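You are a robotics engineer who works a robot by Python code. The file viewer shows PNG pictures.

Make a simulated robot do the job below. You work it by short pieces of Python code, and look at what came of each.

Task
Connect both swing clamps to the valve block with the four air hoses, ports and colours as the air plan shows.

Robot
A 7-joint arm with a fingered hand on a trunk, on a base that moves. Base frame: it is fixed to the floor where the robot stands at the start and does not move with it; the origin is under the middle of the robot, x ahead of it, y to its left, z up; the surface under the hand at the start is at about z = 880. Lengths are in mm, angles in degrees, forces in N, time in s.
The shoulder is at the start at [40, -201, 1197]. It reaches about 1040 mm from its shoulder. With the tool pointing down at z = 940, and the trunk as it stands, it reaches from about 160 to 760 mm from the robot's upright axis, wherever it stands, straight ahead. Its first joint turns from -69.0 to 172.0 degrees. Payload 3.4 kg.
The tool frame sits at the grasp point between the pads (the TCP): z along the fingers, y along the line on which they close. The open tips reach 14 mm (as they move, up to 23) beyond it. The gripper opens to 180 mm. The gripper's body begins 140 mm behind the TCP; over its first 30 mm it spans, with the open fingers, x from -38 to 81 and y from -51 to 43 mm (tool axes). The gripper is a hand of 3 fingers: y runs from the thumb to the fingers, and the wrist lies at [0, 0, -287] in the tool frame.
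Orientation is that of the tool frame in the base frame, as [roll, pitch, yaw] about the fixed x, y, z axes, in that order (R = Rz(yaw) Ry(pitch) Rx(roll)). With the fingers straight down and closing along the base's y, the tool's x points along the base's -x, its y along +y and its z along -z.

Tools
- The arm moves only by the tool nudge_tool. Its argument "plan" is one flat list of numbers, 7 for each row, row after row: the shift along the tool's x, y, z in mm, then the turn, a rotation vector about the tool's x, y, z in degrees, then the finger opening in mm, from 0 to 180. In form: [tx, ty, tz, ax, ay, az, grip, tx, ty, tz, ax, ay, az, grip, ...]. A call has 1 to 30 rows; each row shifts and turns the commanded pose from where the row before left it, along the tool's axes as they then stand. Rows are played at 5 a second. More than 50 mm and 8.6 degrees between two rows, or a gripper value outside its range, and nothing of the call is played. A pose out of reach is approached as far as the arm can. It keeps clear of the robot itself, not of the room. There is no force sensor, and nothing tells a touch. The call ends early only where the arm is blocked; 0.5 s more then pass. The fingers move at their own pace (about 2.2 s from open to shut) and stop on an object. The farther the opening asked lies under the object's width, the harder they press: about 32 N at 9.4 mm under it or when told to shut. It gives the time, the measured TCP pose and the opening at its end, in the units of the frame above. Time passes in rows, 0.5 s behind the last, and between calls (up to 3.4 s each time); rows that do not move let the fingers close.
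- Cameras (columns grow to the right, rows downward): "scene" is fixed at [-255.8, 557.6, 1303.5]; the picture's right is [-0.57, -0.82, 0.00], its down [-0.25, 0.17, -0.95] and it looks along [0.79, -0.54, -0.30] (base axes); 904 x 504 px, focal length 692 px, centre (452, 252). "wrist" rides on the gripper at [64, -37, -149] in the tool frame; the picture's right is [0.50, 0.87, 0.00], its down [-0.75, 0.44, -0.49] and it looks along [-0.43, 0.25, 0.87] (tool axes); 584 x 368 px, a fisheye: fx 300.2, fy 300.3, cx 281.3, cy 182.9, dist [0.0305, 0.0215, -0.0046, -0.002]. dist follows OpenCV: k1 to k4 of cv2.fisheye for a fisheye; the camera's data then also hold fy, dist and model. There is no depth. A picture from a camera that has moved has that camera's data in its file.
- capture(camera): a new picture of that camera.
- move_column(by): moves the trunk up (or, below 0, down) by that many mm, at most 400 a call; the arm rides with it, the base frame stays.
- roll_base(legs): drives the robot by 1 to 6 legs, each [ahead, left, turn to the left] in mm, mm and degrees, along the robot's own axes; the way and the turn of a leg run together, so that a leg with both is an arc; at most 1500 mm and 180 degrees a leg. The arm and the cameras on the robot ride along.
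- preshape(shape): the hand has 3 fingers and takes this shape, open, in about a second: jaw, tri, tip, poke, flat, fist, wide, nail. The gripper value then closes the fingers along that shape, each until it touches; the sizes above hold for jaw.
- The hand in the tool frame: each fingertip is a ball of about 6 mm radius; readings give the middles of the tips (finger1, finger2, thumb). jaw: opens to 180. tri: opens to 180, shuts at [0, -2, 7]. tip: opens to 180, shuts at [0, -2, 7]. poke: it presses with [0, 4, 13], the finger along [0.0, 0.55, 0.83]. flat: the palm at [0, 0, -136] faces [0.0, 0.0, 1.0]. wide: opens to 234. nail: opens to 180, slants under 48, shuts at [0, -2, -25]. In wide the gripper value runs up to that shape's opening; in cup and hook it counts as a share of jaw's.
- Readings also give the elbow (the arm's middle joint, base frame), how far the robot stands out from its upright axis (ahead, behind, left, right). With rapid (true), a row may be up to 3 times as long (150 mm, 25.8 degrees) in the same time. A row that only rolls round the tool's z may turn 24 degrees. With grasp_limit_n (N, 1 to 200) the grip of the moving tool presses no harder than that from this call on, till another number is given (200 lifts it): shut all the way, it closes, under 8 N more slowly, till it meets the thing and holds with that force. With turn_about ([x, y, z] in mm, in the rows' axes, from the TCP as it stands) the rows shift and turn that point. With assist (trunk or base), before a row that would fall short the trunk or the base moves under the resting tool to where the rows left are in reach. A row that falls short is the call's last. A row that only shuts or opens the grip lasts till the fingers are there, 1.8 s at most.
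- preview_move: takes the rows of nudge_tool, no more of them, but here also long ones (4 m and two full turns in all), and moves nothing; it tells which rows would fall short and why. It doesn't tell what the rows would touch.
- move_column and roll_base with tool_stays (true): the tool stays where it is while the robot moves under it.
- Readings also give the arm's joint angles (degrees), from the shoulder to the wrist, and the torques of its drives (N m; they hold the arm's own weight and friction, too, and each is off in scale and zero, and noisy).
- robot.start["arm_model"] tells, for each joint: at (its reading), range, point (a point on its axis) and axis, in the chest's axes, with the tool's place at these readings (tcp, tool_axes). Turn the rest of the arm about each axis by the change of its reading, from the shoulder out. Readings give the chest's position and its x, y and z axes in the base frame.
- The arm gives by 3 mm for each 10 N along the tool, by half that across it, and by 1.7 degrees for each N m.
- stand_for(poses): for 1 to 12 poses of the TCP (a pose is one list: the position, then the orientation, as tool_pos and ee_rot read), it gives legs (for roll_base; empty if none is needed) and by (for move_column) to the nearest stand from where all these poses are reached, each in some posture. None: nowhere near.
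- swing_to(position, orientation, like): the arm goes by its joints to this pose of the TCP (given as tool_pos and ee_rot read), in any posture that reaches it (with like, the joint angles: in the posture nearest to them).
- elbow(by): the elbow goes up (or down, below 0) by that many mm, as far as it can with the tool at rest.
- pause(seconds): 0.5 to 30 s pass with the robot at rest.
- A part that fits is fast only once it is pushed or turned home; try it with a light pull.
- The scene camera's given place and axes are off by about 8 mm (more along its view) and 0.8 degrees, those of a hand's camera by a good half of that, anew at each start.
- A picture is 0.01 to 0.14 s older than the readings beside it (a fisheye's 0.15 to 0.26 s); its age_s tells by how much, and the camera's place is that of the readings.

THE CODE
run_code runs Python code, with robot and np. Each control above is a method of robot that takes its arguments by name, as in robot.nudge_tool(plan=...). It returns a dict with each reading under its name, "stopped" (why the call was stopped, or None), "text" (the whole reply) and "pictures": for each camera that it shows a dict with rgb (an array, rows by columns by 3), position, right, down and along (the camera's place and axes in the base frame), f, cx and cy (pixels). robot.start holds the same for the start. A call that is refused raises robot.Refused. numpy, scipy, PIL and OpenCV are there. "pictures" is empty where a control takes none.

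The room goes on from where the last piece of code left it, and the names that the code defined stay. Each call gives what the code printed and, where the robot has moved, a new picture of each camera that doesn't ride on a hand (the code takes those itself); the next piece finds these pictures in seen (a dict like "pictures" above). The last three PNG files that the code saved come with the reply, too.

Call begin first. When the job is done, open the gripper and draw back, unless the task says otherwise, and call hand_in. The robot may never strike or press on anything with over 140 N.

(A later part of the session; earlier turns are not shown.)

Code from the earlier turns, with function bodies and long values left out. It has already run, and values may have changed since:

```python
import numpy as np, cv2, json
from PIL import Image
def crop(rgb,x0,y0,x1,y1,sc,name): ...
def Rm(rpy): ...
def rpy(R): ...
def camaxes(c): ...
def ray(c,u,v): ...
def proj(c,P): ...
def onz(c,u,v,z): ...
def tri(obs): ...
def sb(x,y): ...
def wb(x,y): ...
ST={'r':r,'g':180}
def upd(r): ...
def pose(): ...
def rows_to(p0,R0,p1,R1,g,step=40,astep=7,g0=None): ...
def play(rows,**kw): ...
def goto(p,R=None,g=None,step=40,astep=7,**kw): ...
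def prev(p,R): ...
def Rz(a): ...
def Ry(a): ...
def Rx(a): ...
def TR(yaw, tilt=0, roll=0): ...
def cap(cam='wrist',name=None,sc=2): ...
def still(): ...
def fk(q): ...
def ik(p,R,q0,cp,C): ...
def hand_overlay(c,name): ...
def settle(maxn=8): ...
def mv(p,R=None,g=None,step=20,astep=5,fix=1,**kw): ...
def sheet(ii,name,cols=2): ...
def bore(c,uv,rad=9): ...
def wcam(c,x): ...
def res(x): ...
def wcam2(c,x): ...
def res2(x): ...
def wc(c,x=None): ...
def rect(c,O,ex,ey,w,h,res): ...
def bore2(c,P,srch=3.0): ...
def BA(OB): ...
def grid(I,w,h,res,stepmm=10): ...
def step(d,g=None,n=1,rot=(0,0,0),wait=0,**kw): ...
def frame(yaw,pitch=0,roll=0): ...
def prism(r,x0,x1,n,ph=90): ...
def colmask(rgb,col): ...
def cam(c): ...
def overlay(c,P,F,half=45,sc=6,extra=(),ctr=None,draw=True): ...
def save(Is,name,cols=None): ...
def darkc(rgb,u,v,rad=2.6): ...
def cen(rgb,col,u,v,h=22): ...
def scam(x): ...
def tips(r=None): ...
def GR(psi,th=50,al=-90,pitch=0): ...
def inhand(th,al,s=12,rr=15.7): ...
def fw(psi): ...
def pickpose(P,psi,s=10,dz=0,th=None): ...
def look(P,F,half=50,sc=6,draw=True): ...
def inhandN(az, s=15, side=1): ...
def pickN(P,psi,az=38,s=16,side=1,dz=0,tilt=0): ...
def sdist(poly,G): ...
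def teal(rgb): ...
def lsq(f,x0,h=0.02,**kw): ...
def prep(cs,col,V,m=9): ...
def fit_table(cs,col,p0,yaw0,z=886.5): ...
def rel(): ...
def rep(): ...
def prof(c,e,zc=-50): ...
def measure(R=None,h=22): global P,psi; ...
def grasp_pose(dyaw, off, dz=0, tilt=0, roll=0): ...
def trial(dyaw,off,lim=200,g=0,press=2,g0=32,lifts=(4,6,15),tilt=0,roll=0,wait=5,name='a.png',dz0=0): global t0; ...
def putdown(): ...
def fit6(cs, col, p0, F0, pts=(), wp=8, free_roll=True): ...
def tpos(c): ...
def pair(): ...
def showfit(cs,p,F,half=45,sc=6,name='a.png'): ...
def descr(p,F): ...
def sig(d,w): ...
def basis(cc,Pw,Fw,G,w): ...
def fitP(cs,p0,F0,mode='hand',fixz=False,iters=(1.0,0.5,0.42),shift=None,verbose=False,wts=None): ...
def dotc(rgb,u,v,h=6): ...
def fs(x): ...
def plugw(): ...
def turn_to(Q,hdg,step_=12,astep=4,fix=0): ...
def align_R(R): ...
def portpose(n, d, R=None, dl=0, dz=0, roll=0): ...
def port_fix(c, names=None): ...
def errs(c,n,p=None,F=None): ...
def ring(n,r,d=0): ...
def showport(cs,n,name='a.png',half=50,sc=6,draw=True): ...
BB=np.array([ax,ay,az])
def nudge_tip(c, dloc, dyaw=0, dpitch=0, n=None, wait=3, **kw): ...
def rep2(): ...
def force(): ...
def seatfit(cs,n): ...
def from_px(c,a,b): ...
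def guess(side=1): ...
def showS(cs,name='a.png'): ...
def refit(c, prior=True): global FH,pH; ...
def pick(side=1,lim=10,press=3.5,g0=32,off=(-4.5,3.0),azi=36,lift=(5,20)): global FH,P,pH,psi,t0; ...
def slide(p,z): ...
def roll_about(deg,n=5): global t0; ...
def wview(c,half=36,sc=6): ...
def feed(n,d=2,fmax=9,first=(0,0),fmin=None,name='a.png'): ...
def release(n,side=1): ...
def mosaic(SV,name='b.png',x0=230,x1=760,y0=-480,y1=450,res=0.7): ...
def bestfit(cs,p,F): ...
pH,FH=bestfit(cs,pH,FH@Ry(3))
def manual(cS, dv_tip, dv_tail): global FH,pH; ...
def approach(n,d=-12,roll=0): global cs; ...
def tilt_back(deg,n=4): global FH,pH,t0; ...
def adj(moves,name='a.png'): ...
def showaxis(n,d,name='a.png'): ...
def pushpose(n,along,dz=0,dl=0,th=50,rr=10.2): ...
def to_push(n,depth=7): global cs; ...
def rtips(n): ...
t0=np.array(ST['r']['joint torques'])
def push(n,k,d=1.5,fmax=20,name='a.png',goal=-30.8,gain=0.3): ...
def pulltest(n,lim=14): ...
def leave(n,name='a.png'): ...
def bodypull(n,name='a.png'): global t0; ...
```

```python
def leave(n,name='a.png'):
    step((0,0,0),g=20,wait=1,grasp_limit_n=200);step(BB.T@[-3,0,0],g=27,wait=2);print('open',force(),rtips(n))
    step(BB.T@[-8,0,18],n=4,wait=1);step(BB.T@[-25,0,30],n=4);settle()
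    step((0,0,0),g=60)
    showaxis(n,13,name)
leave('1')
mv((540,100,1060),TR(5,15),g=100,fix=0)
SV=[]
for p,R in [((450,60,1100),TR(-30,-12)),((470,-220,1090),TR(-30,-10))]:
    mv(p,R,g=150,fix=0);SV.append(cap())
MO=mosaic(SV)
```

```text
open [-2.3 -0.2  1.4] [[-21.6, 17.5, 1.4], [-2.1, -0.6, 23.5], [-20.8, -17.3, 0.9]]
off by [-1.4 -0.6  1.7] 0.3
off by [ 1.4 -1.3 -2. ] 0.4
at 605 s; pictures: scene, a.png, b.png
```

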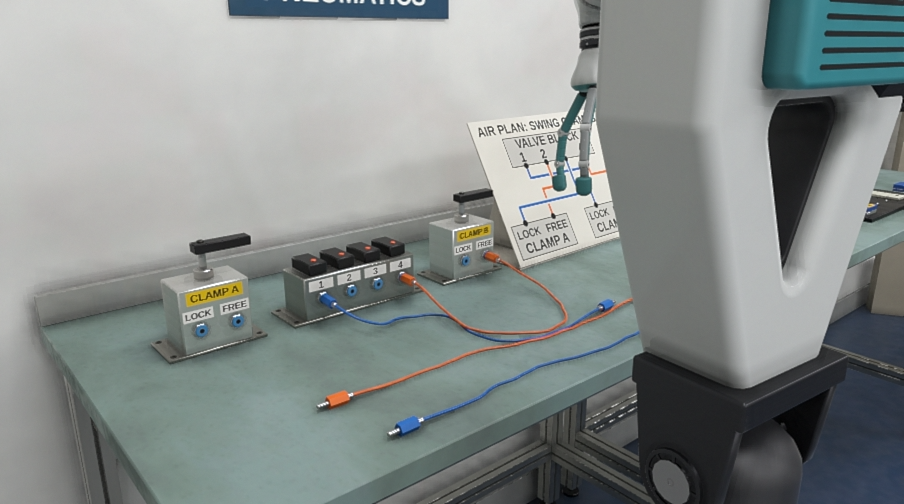

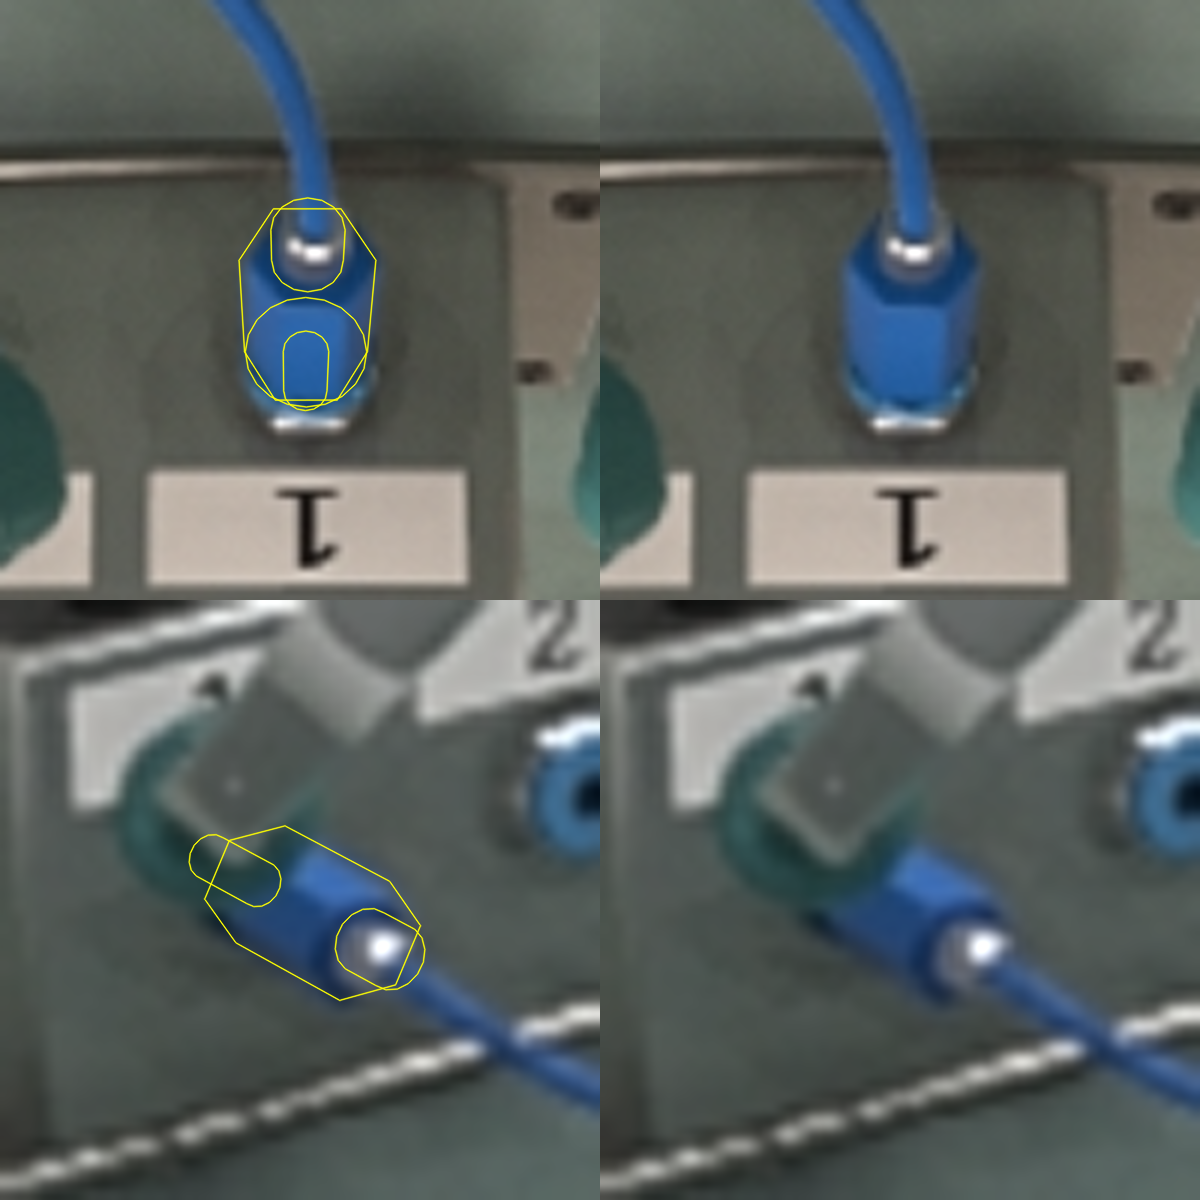

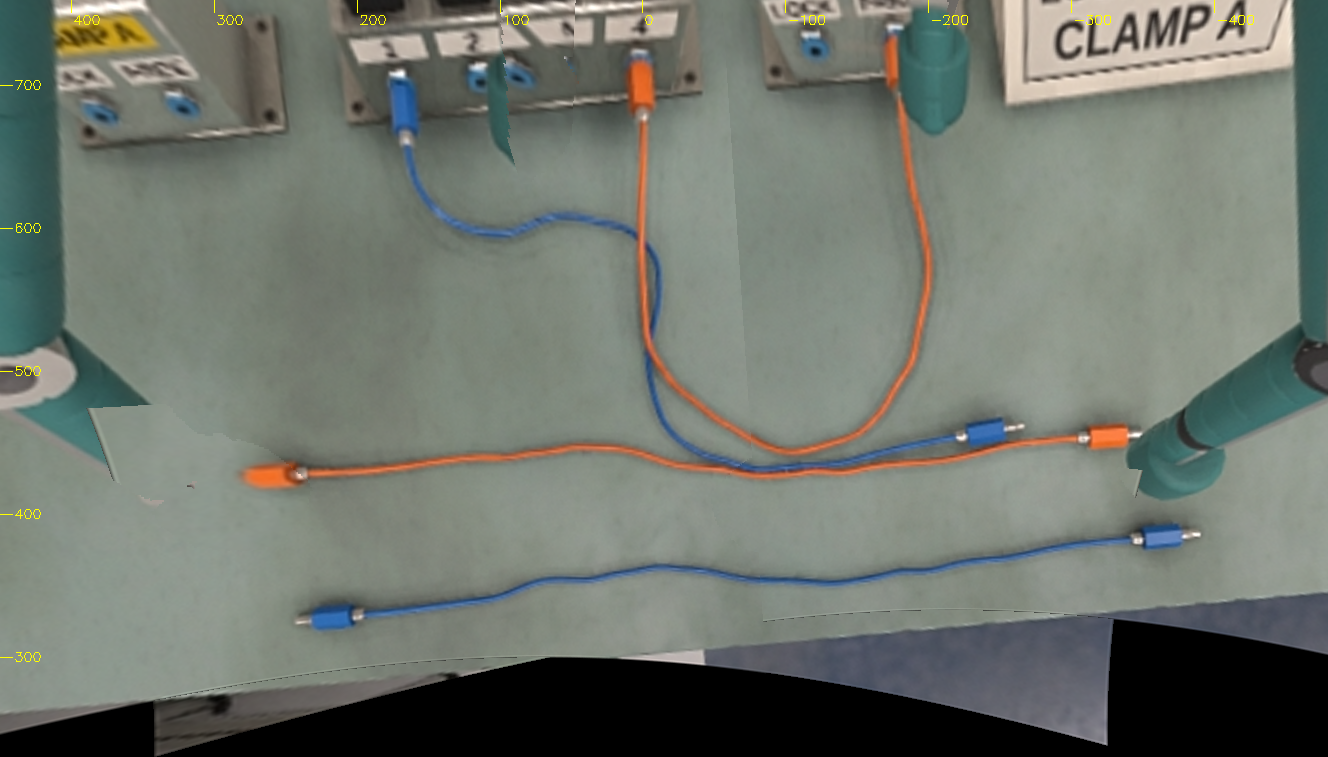

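```python
COLR='o';P=MO(1107,436);psi=-88
P,psi,e=fit_table([SV[1]],'o',P,psi);print(P,psi,e)
measure(TR(psi+54,0))
pick()
```

```text
[ 454.31 -324.93  886.5 ] -86.12726556603535 0.09
off by [0.69 2.93 0.9 ] 0.4
plug [ 454.53 -324.22  886.5 ] -85.9 0.052
off by [-2.22  0.24  0.2 ] 0.4
plug [ 453.11 -323.74  886.5 ] -85.8 0.051
[452.6, -320.5, 895.1] gap 32.6 [[19.1, 11.2, 6.4], [-18.9, 10.5, 6.4], [-0.5, -23.4, 7.1]] [[-23.8, -9.9, 2.2], [-1.0, 20.5, 2.2], [15.7, -14.3, 1.5]] [-3.5 -1.  -1.6 -0.2  0.3  0.4  0. ]
[455.5, -319.9, 893.8] gap 17.1 [[9.9, 4.3, 6.1], [-15.4, 8.0, 7.0], [-0.1, -10.6, 5.4]] [[-13.2, -3.5, 1.2], [-1.4, 19.2, 0.4], [4.7, -4.1, 1.9]] [-2.6  0.2 -1.5 -0.4  0.4 -0.2 -0.2]
[452.1, -320.8, 896.3] gap 17.1 [[9.7, 7.0, 5.9], [-16.3, 7.5, 6.7], [-0.1, -10.6, 5.4]] [[-14.6, -5.3, 3.9], [0.2, 16.1, 3.1], [5.4, -7.6, 4.4]] [ 0.6 -0.   0.3 -0.3  0.  -0.1 -0.1]
[451.6, -322.7, 914.2] gap 15.8 [[10.2, 5.5, 6.1], [-13.5, 8.4, 6.4], [0.2, -11.0, 6.4]] [[-11.9, -7.2, 21.6], [-0.3, 13.7, 21.3], [7.4, -8.7, 21.3]] [ 0.1  0.  -0.  -0.3  0.  -0.1 -0. ]
in hand [-8.96 -1.32  9.72] heading -80.9 pitch -3.4 roll -0.0 tips in plug [[-17.9, -10.0, 2.6], [-4.6, 9.8, 3.0], [1.1, -13.3, 3.4]]
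pinch width 23.7
at 619 s; pictures: scene, a.png
```

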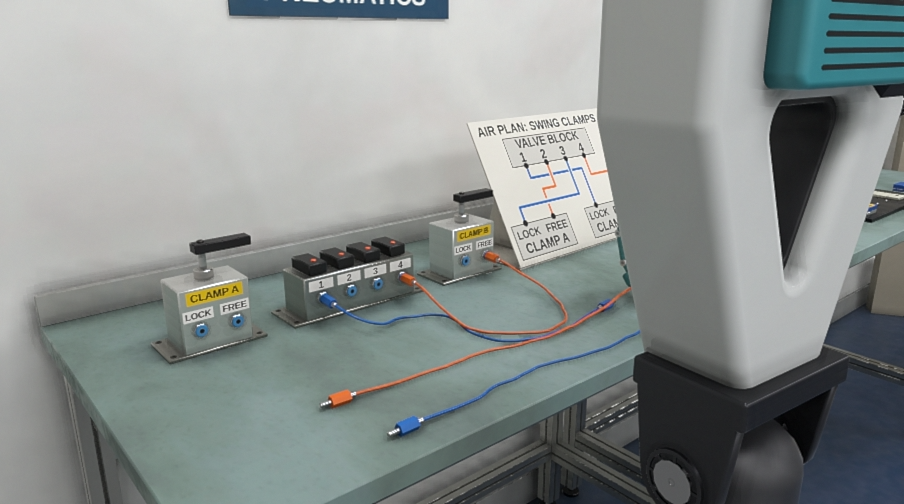

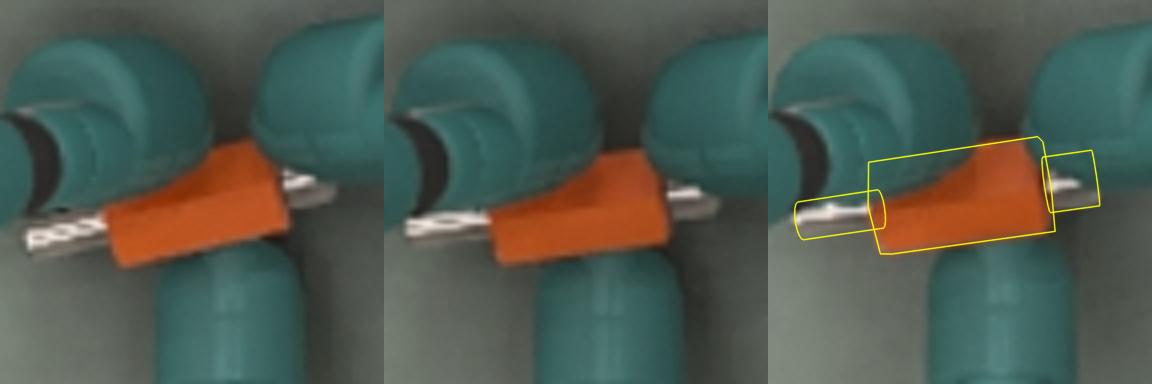

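```python
pH=slide(pH,8)
def carry(pts,step_=14):
    for Q,h in pts:
        Pw,Fw=plugw();h0=np.degrees(np.arctan2(Fw[1,0],Fw[0,0]));R=Rz(h-h0)@pose()[1]
        play(rows_to(*pose(),np.array(Q,float)-R@pH,R,ST['g'],step_,4.5))
        T=np.array(ST['r']['fingertips']);print(Q,'gap',ST['r']['finger_gap'],'width %.1f'%np.linalg.norm(T[2]-T[1]))
        if ST['r']['finger_gap']<8: print('LOST');return False
    settle();return True
ok=carry([((490,-300,950),-60),((545,-170,955),-25),((560,-20,950),0),((550,110,930),50)])
cs=pair();showS(cs,'b.png')
Image.fromarray(cv2.resize(cs[0]['rgb'],None,fx=2,fy=2,interpolation=cv2.INTER_CUBIC)).save('a.png')
```

```text
(490, -300, 950) gap 15.8 width 23.7
(545, -170, 955) gap 14.4 width 21.0
(560, -20, 950) gap 15.1 width 21.0
(550, 110, 930) gap 15.3 width 21.7
at 631 s; pictures: scene, b.png, a.png
```

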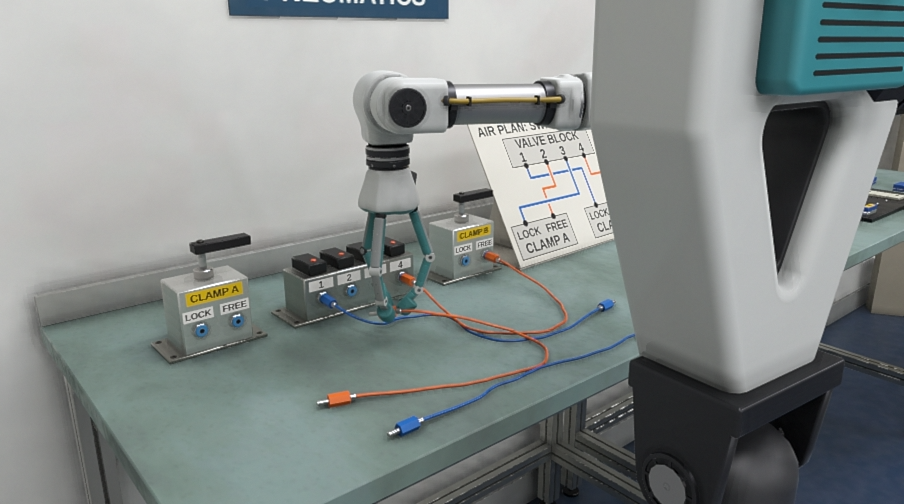

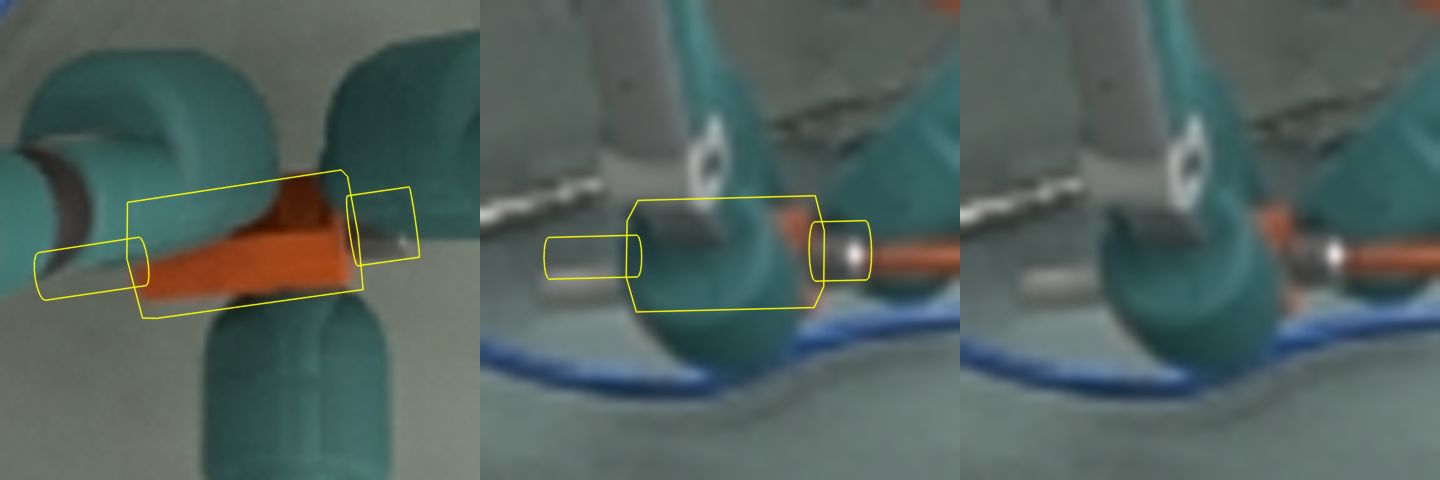

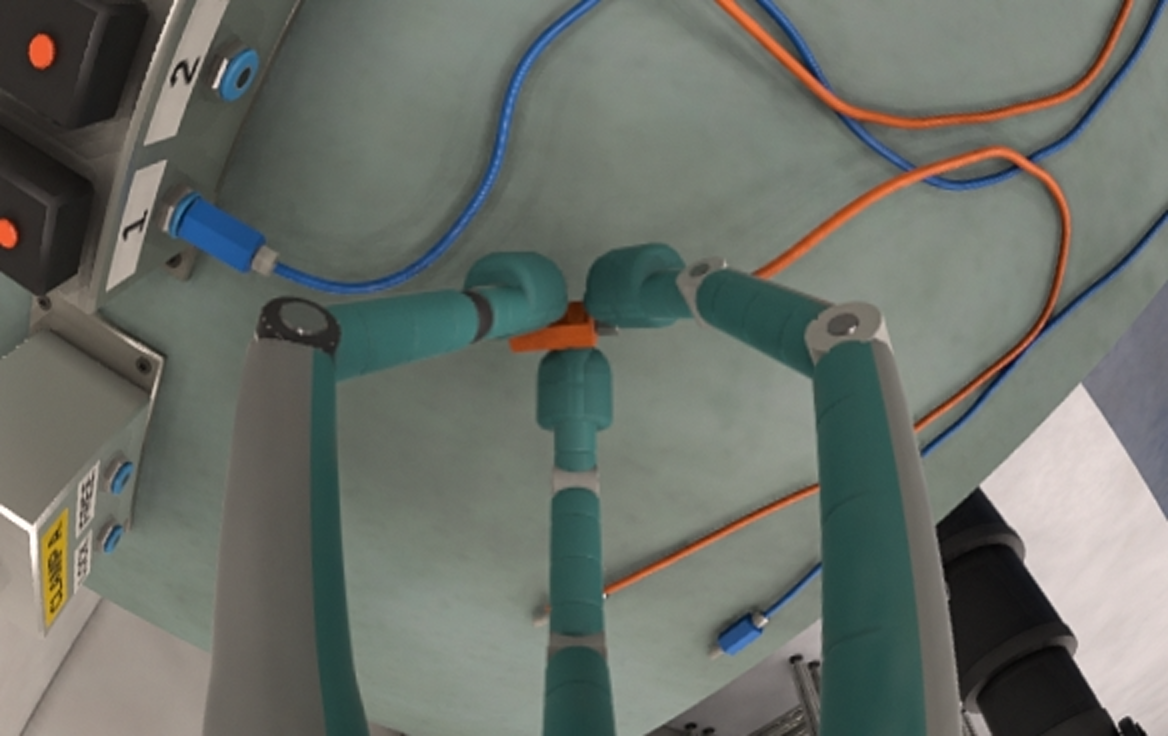

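```python
def setdown(Q,h):
    global P,psi
    Pw,Fw=plugw();h0=np.degrees(np.arctan2(Fw[1,0],Fw[0,0]));R=Rz(h-h0)@pose()[1]
    p=np.array([Q[0],Q[1],0])-R@pH;p[2]=897
    play(rows_to(*pose(),p,R,0,10,4)+[[0]*7]*2);step((0,0,0),g=34,wait=1,grasp_limit_n=200);step((0,0,20),n=3);step((0,0,0),g=50);settle()
    c=cap();P,psi,e=fit_table([c],COLR,np.array([Q[0],Q[1],886.5]),h);P,psi,e=fit_table([c],COLR,P,psi);print('down at',P,psi,e)
    save([overlay(c,P,frame(psi),half=70,sc=4)],'c.png')
setdown((535,120),45)
pick(press=4.5)
settle();cs=pair();showS(cs,'b.png')
```

```text
down at [530.75 120.87 886.5 ] 69.50371064834069 0.069
off by [ 1.01 -2.11  0.6 ] 0.1
plug [531.27 119.67 886.5 ] 69.8 0.057
[531.7, 114.8, 894.1] gap 31.6 [[18.9, 10.0, 6.5], [-18.9, 9.7, 7.0], [0.1, -21.5, 6.9]] [[-24.1, -12.0, 1.1], [-1.5, 18.4, 0.5], [12.4, -15.4, 0.9]] [-6.1  1.3 -3.  -1.   0.2  0.  -0. ]
[531.6, 115.9, 892.1] gap 18.5 [[10.7, 5.2, 6.3], [-14.9, 7.2, 5.1], [-0.2, -10.0, 6.5]] [[-14.4, -7.7, -0.7], [-0.9, 14.2, 0.4], [4.3, -7.8, -0.8]] [-4.1  0.8 -2.9 -1.2  0.1 -0.   0. ]
[532.9, 117.0, 894.4] gap 16.3 [[10.4, 6.2, 5.6], [-16.1, 8.9, 7.2], [-0.2, -10.0, 6.5]] [[-13.6, -7.7, 2.3], [-0.1, 15.3, 0.6], [5.8, -8.7, 1.4]] [-1.3 -0.1 -1.  -0.2  0.2  0.1  0. ]
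[533.1, 115.8, 913.0] gap 16.7 [[9.7, 7.6, 5.5], [-15.0, 9.2, 7.1], [-0.2, -10.0, 6.5]] [[-15.3, -6.9, 21.0], [-2.0, 14.0, 19.3], [4.7, -9.3, 20.1]] [-0.5  0.5  0.2 -0.4 -0.1  0.1 -0. ]
in hand [-9.77  0.93  9.22] heading 73.7 pitch 1.3 roll -1.5 tips in plug [[-17.6, -10.6, 3.8], [-2.9, 9.3, 2.4], [2.2, -14.4, 2.4]]
pinch width 24.2
at 650 s; pictures: scene, c.png, a.png, b.png
```

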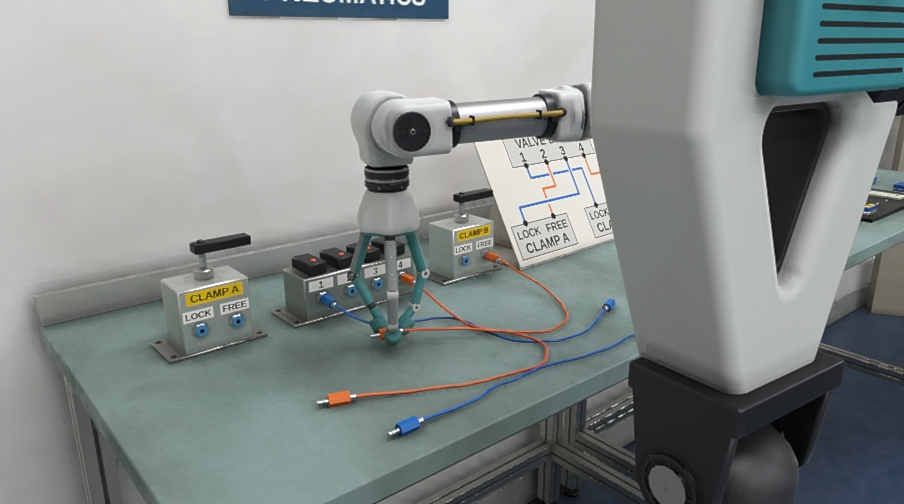

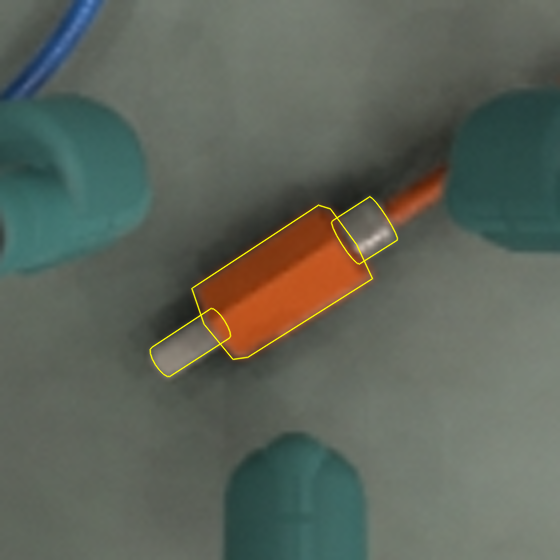

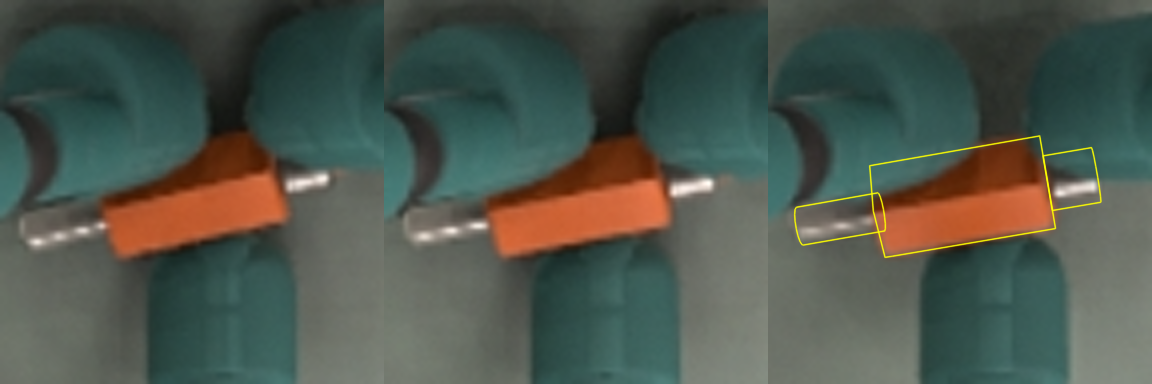

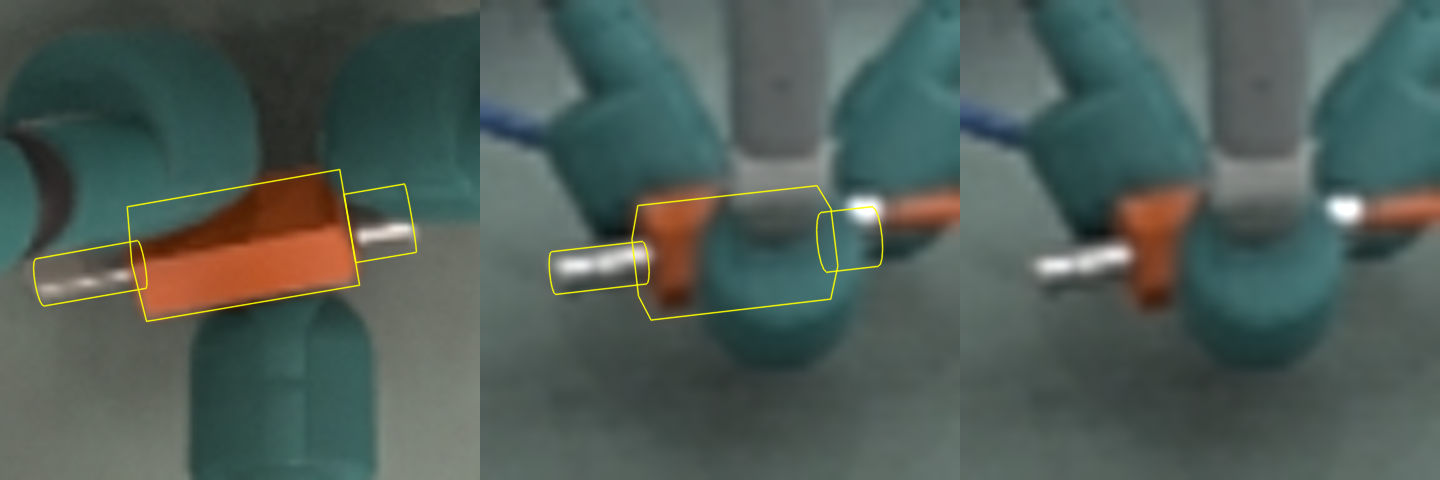

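```python
manual(cs[1],0.0,-2.2);descr(pH,FH);showS(cs,'b.png')
CUR='2'
carry([((590,105,930),30)],10)
approach('2');
```

```text
in hand [-9.19  0.4   7.63] heading 75.4 pitch -2.2 roll -1.5 tips in plug [[-16.5, -10.8, 0.3], [-2.1, 10.6, 2.5], [1.7, -13.7, 0.9]]
(590, 105, 930) gap 17.1 width 24.6
off by [ 1.8  -1.38  0.9 ] 0.3
[631.4, 93.5, 928.1] along -42.5 gap 16.5 [[9.9, 5.4, 6.4], [-15.8, 9.0, 5.3], [-0.2, -10.0, 6.5]] [ 2.33  0.61  0.16 -0.2   0.01  0.06 -0.02] 
tip rel port (depth,left,up) [-10.99  -1.73  -0.1 ] yaw -0.0 pitch -0.0
refit shift [ 0.3 -0.4  0. ] free fit tip [ 0.4 -0.4 -0. ] [6.6]
tip rel port (depth,left,up) [-10.66  -2.14  -0.07] yaw 1.4 pitch -0.0
at 658 s; pictures: scene, b.png, a.png
```

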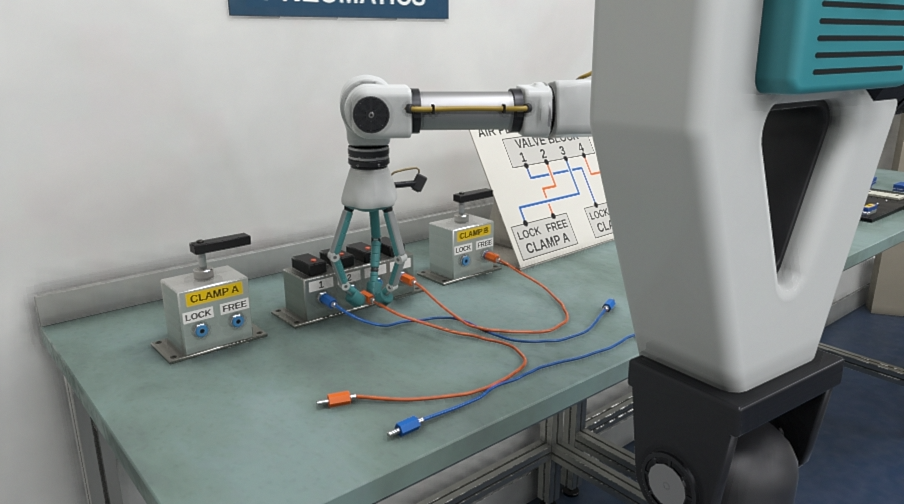

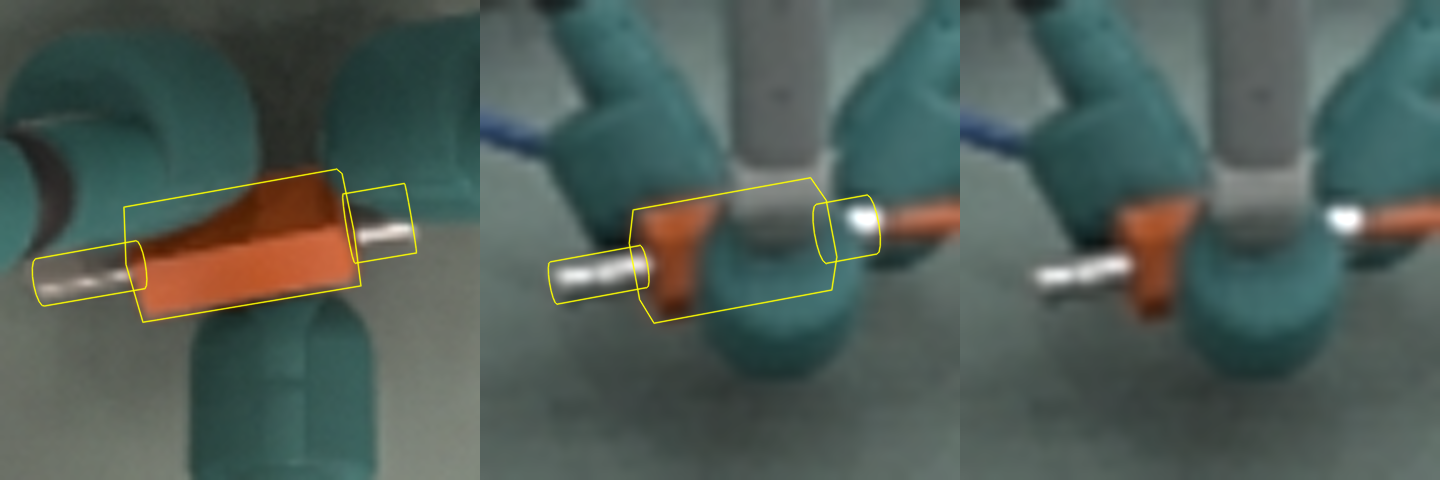

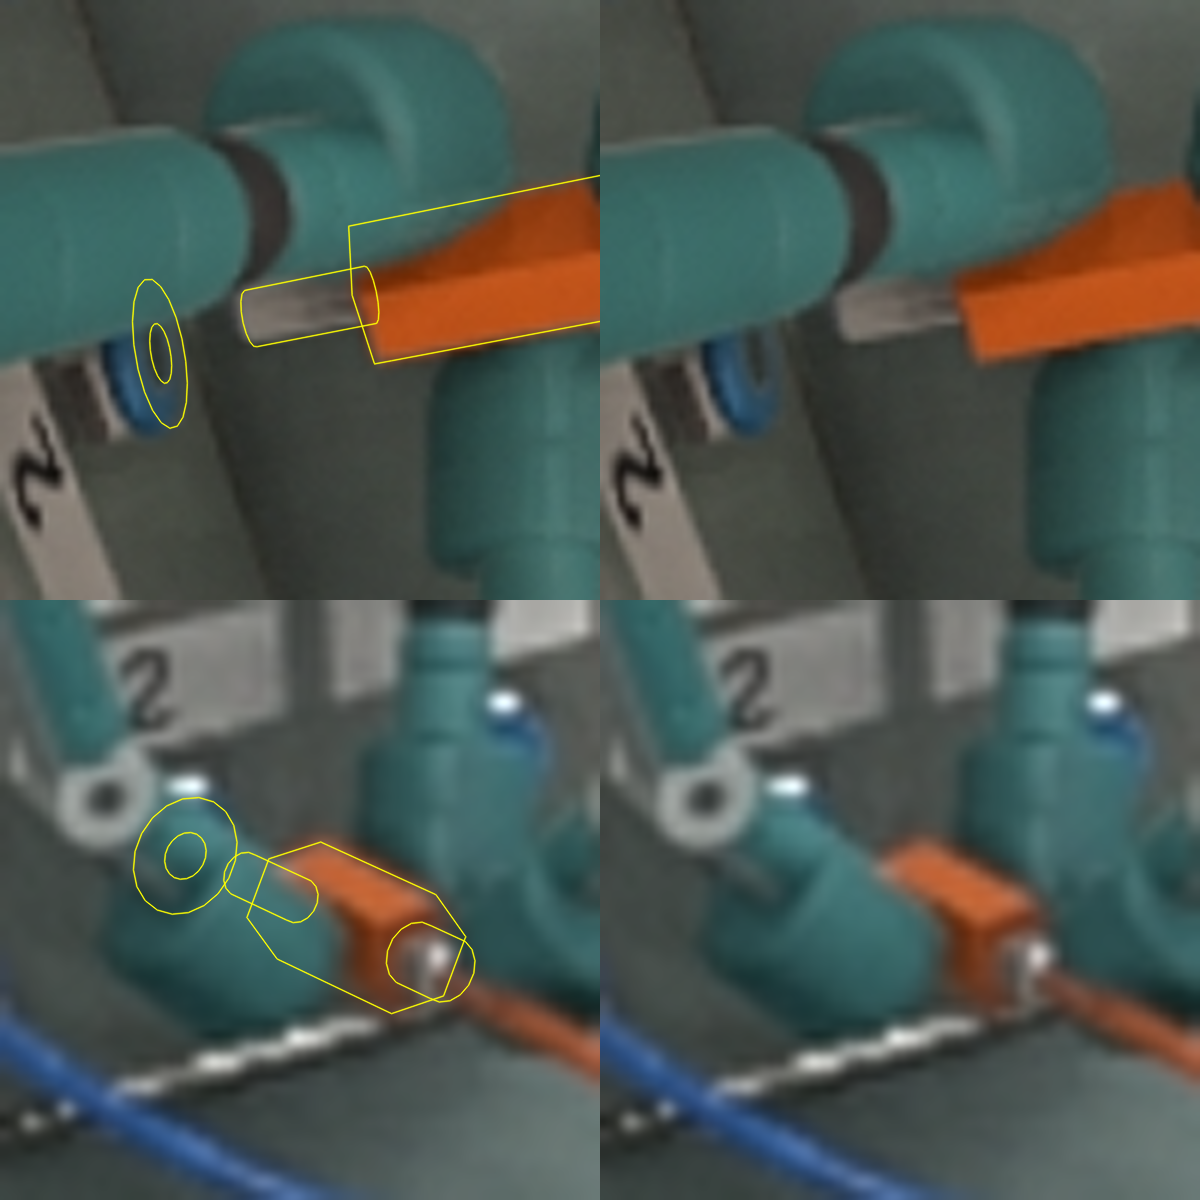

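```python
nudge_tip(cs[0],(7.5,3.0,0.1),-1.0,wait=4);t0=np.array(ST['r']['joint torques']);rep2()
feed(7,fmax=6.5)
```

```text
[637.8, 99.4, 927.5] along -35.6 gap 16.5 [[9.9, 5.4, 6.4], [-15.8, 9.0, 5.3], [-0.2, -10.0, 6.5]] [0. 0. 0. 0. 0. 0. 0.] 
along -32.4 F [0.1 0.1 0.9] gap 16.4 [[9.9, 5.4, 6.4], [-15.8, 9.0, 5.3], [-0.2, -10.0, 6.5]] 
along -32.1 F [0.5 0.5 0.1] gap 16.2 [[9.9, 5.4, 6.4], [-13.7, 9.7, 6.1], [-0.2, -10.0, 6.5]] 
along -30.6 F [ 2.2  1.1 -0.5] gap 16.1 [[10.3, 7.0, 6.2], [-13.7, 9.7, 6.1], [-0.2, -10.0, 6.5]] 
along -27.1 F [2.3 1.3 1.4] gap 16.5 [[10.3, 7.0, 6.2], [-13.7, 9.7, 6.1], [0.0, -8.7, 6.0]] 
along -26.3 F [3.2 1.7 0.5] gap 16.1 [[10.3, 7.0, 6.2], [-13.7, 9.7, 6.1], [0.0, -8.7, 6.0]] 
along -24.6 F [ 4.8  2.  -0.3] gap 16.2 [[10.3, 7.0, 6.2], [-13.8, 10.4, 7.0], [0.0, -8.7, 6.0]] 
along -23.3 F [5.7 2.  0.2] gap 16.1 [[9.7, 8.3, 6.3], [-13.4, 9.7, 6.7], [0.0, -8.7, 6.0]]
at 665 s; pictures: scene, a.png
```

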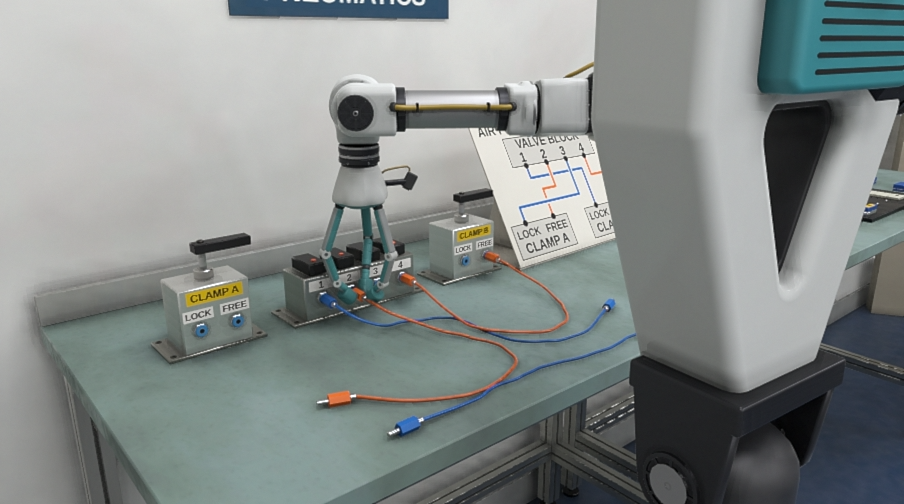

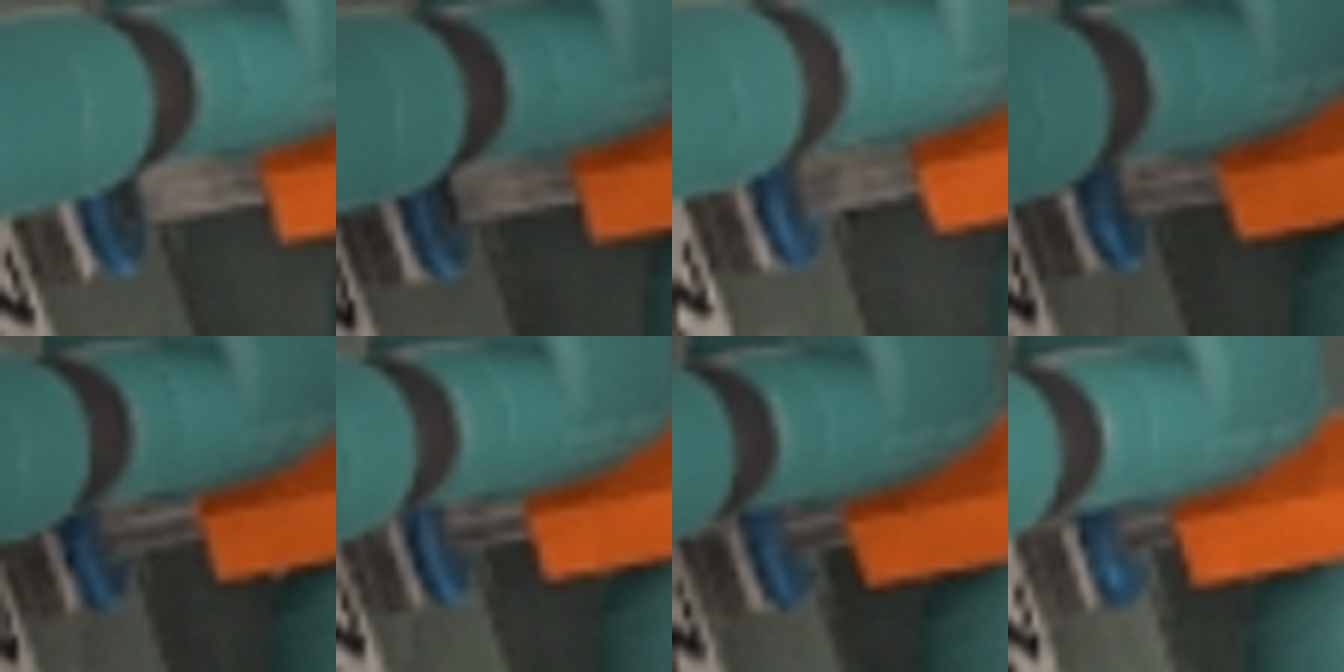

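```python
rep2();print(force())
adj([(-2,-0.3,0),(-1.5,0,0)])
```

```text
[650.2, 99.1, 926.9] along -23.3 gap 16.1 [[9.7, 8.3, 6.3], [-13.4, 9.7, 6.7], [0.0, -8.7, 6.0]] [ 3.68 -0.58  0.6  -0.86 -0.97  1.42 -0.08] 
[5.7 2.  0.2]
(-2, -0.3, 0) along -23.5 F [ 4.3  1.8 -0.1] gap 16.2 [[10.7, 7.0, 5.8], [-13.9, 9.5, 5.9], [0.0, -8.7, 6.0]] 
(-1.5, 0, 0) along -24.6 F [ 1.8  0.4 -0.6] gap 16.4 [[10.7, 7.0, 5.8], [-13.7, 9.2, 6.0], [0.0, -8.7, 6.0]]
at 667 s; pictures: scene, a.png
```

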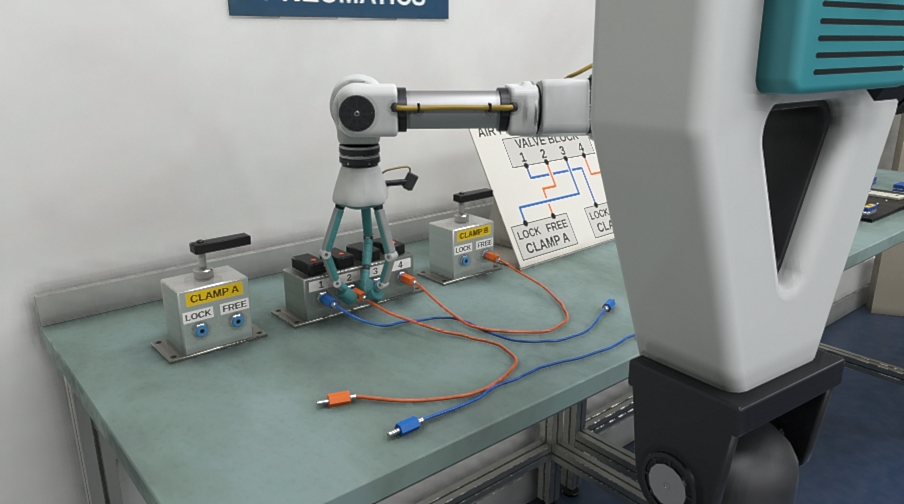

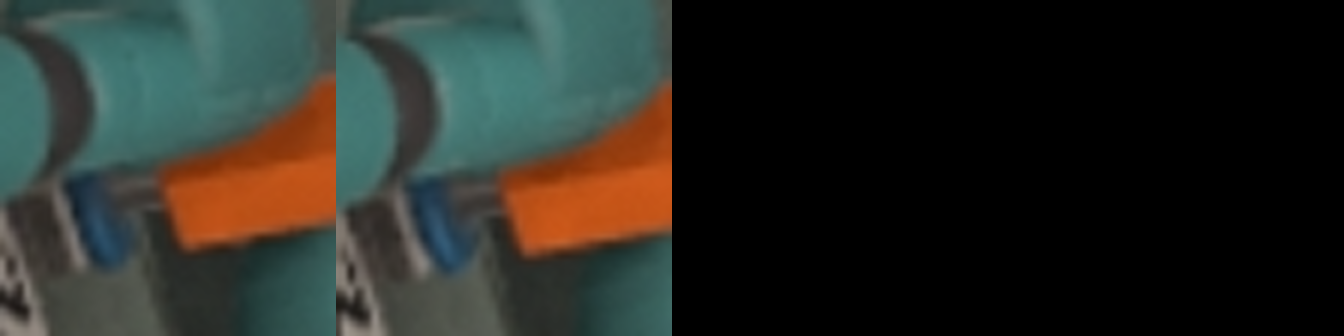

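```python
adj([(-1.2,0,0)])
release('2')
```

```text
(-1.2, 0, 0) along -25.9 F [ 0.6 -0.1 -1.4] gap 16.7 [[10.7, 7.0, 5.8], [-13.7, 9.2, 6.0], [0.1, -10.0, 6.1]] 
[647.3, 100.7, 926.2] along -26.0 gap 21.0 [[13.7, 8.0, 6.4], [-14.5, 8.6, 7.0], [-0.4, -14.3, 7.1]] [-0.2   1.07 -1.14 -0.75  0.09 -0.12 -0.08] 
open [ 0.1 -0.7 -1.9]
at 675 s; pictures: scene, a.png
```

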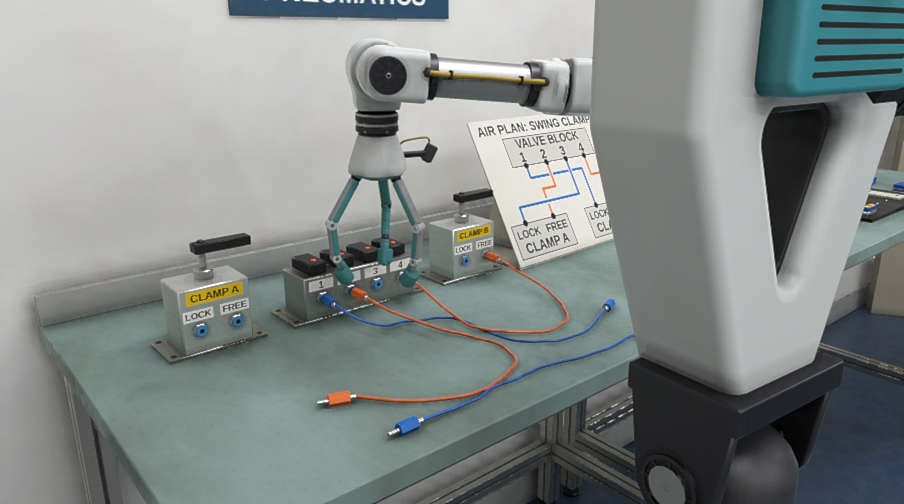

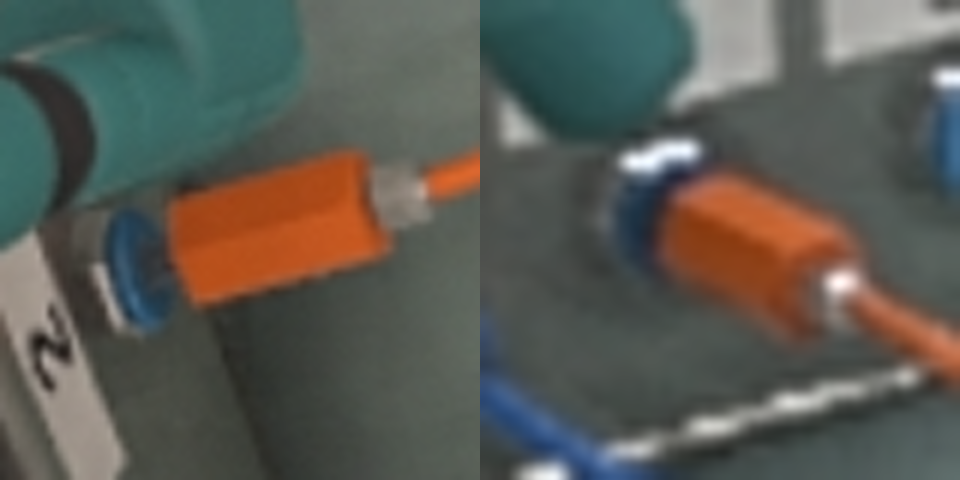

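```python
to_push('2',7)
```

```text
off by [1.37 0.42 0.51] 0.1
[630.9, 102.4, 944.7] along -42.2 gap 20.5 [[14.9, 7.7, 8.1], [-14.8, 9.2, 6.6], [-0.3, -17.2, 6.4]] [-8.63  1.33 -1.3   3.38 -0.14  0.17 -0.01] 
[49.6, 32.6, -79.7, 116.4, 4.9, -80.2, 17.2]
at 684 s; pictures: scene, a.png
```

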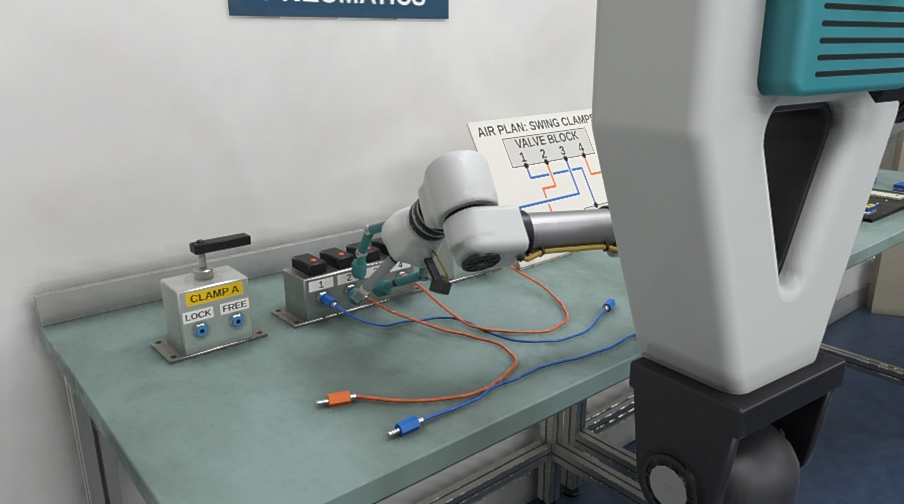

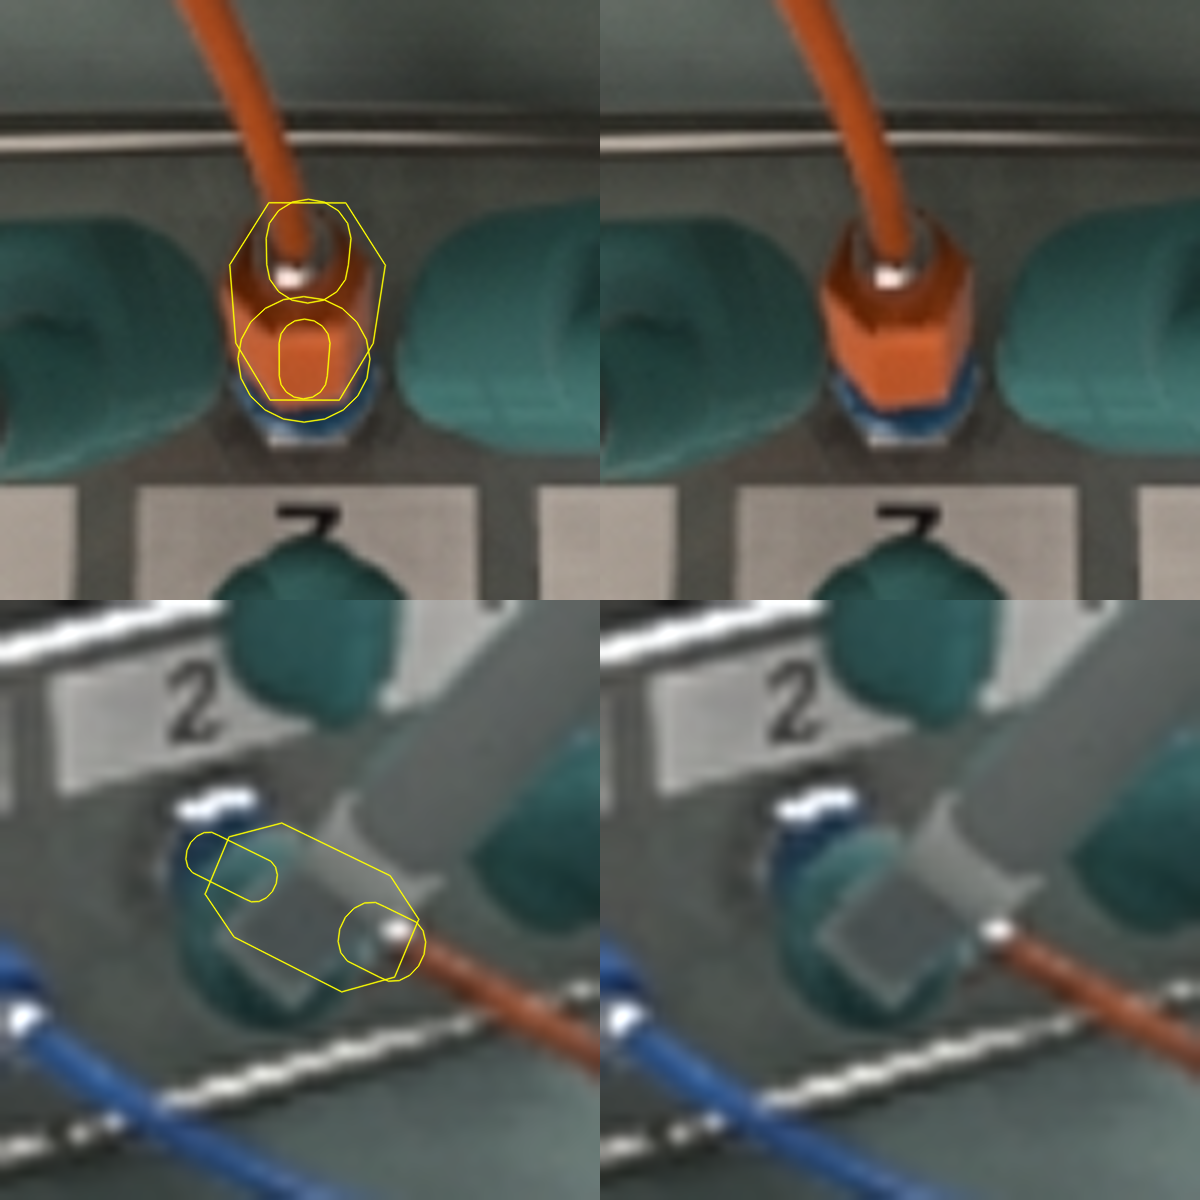

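```python
n='2';c=cap()
p,R=pushpose(n,-39,-3,-0.7);step(p-tpos(c),n=4,wait=4);print(rtips(n))
t0=np.array(ST['r']['joint torques']);A=[wview(cap(),28,6)]
step((0,0,0),g=8,wait=5,grasp_limit_n=6);print(force(),rtips(n));A.append(wview(cap(),28,6));save(A,'a.png')
```

```text
[[-40.2, 13.8, -6.4], [-24.4, 0.2, 14.9], [-41.1, -15.4, -4.7]]
[ 0.3 -0.1 -2.4] [[-41.2, 7.2, -0.6], [-32.2, -0.1, 11.3], [-42.7, -9.7, -2.3]]
at 688 s; pictures: scene, a.png
```

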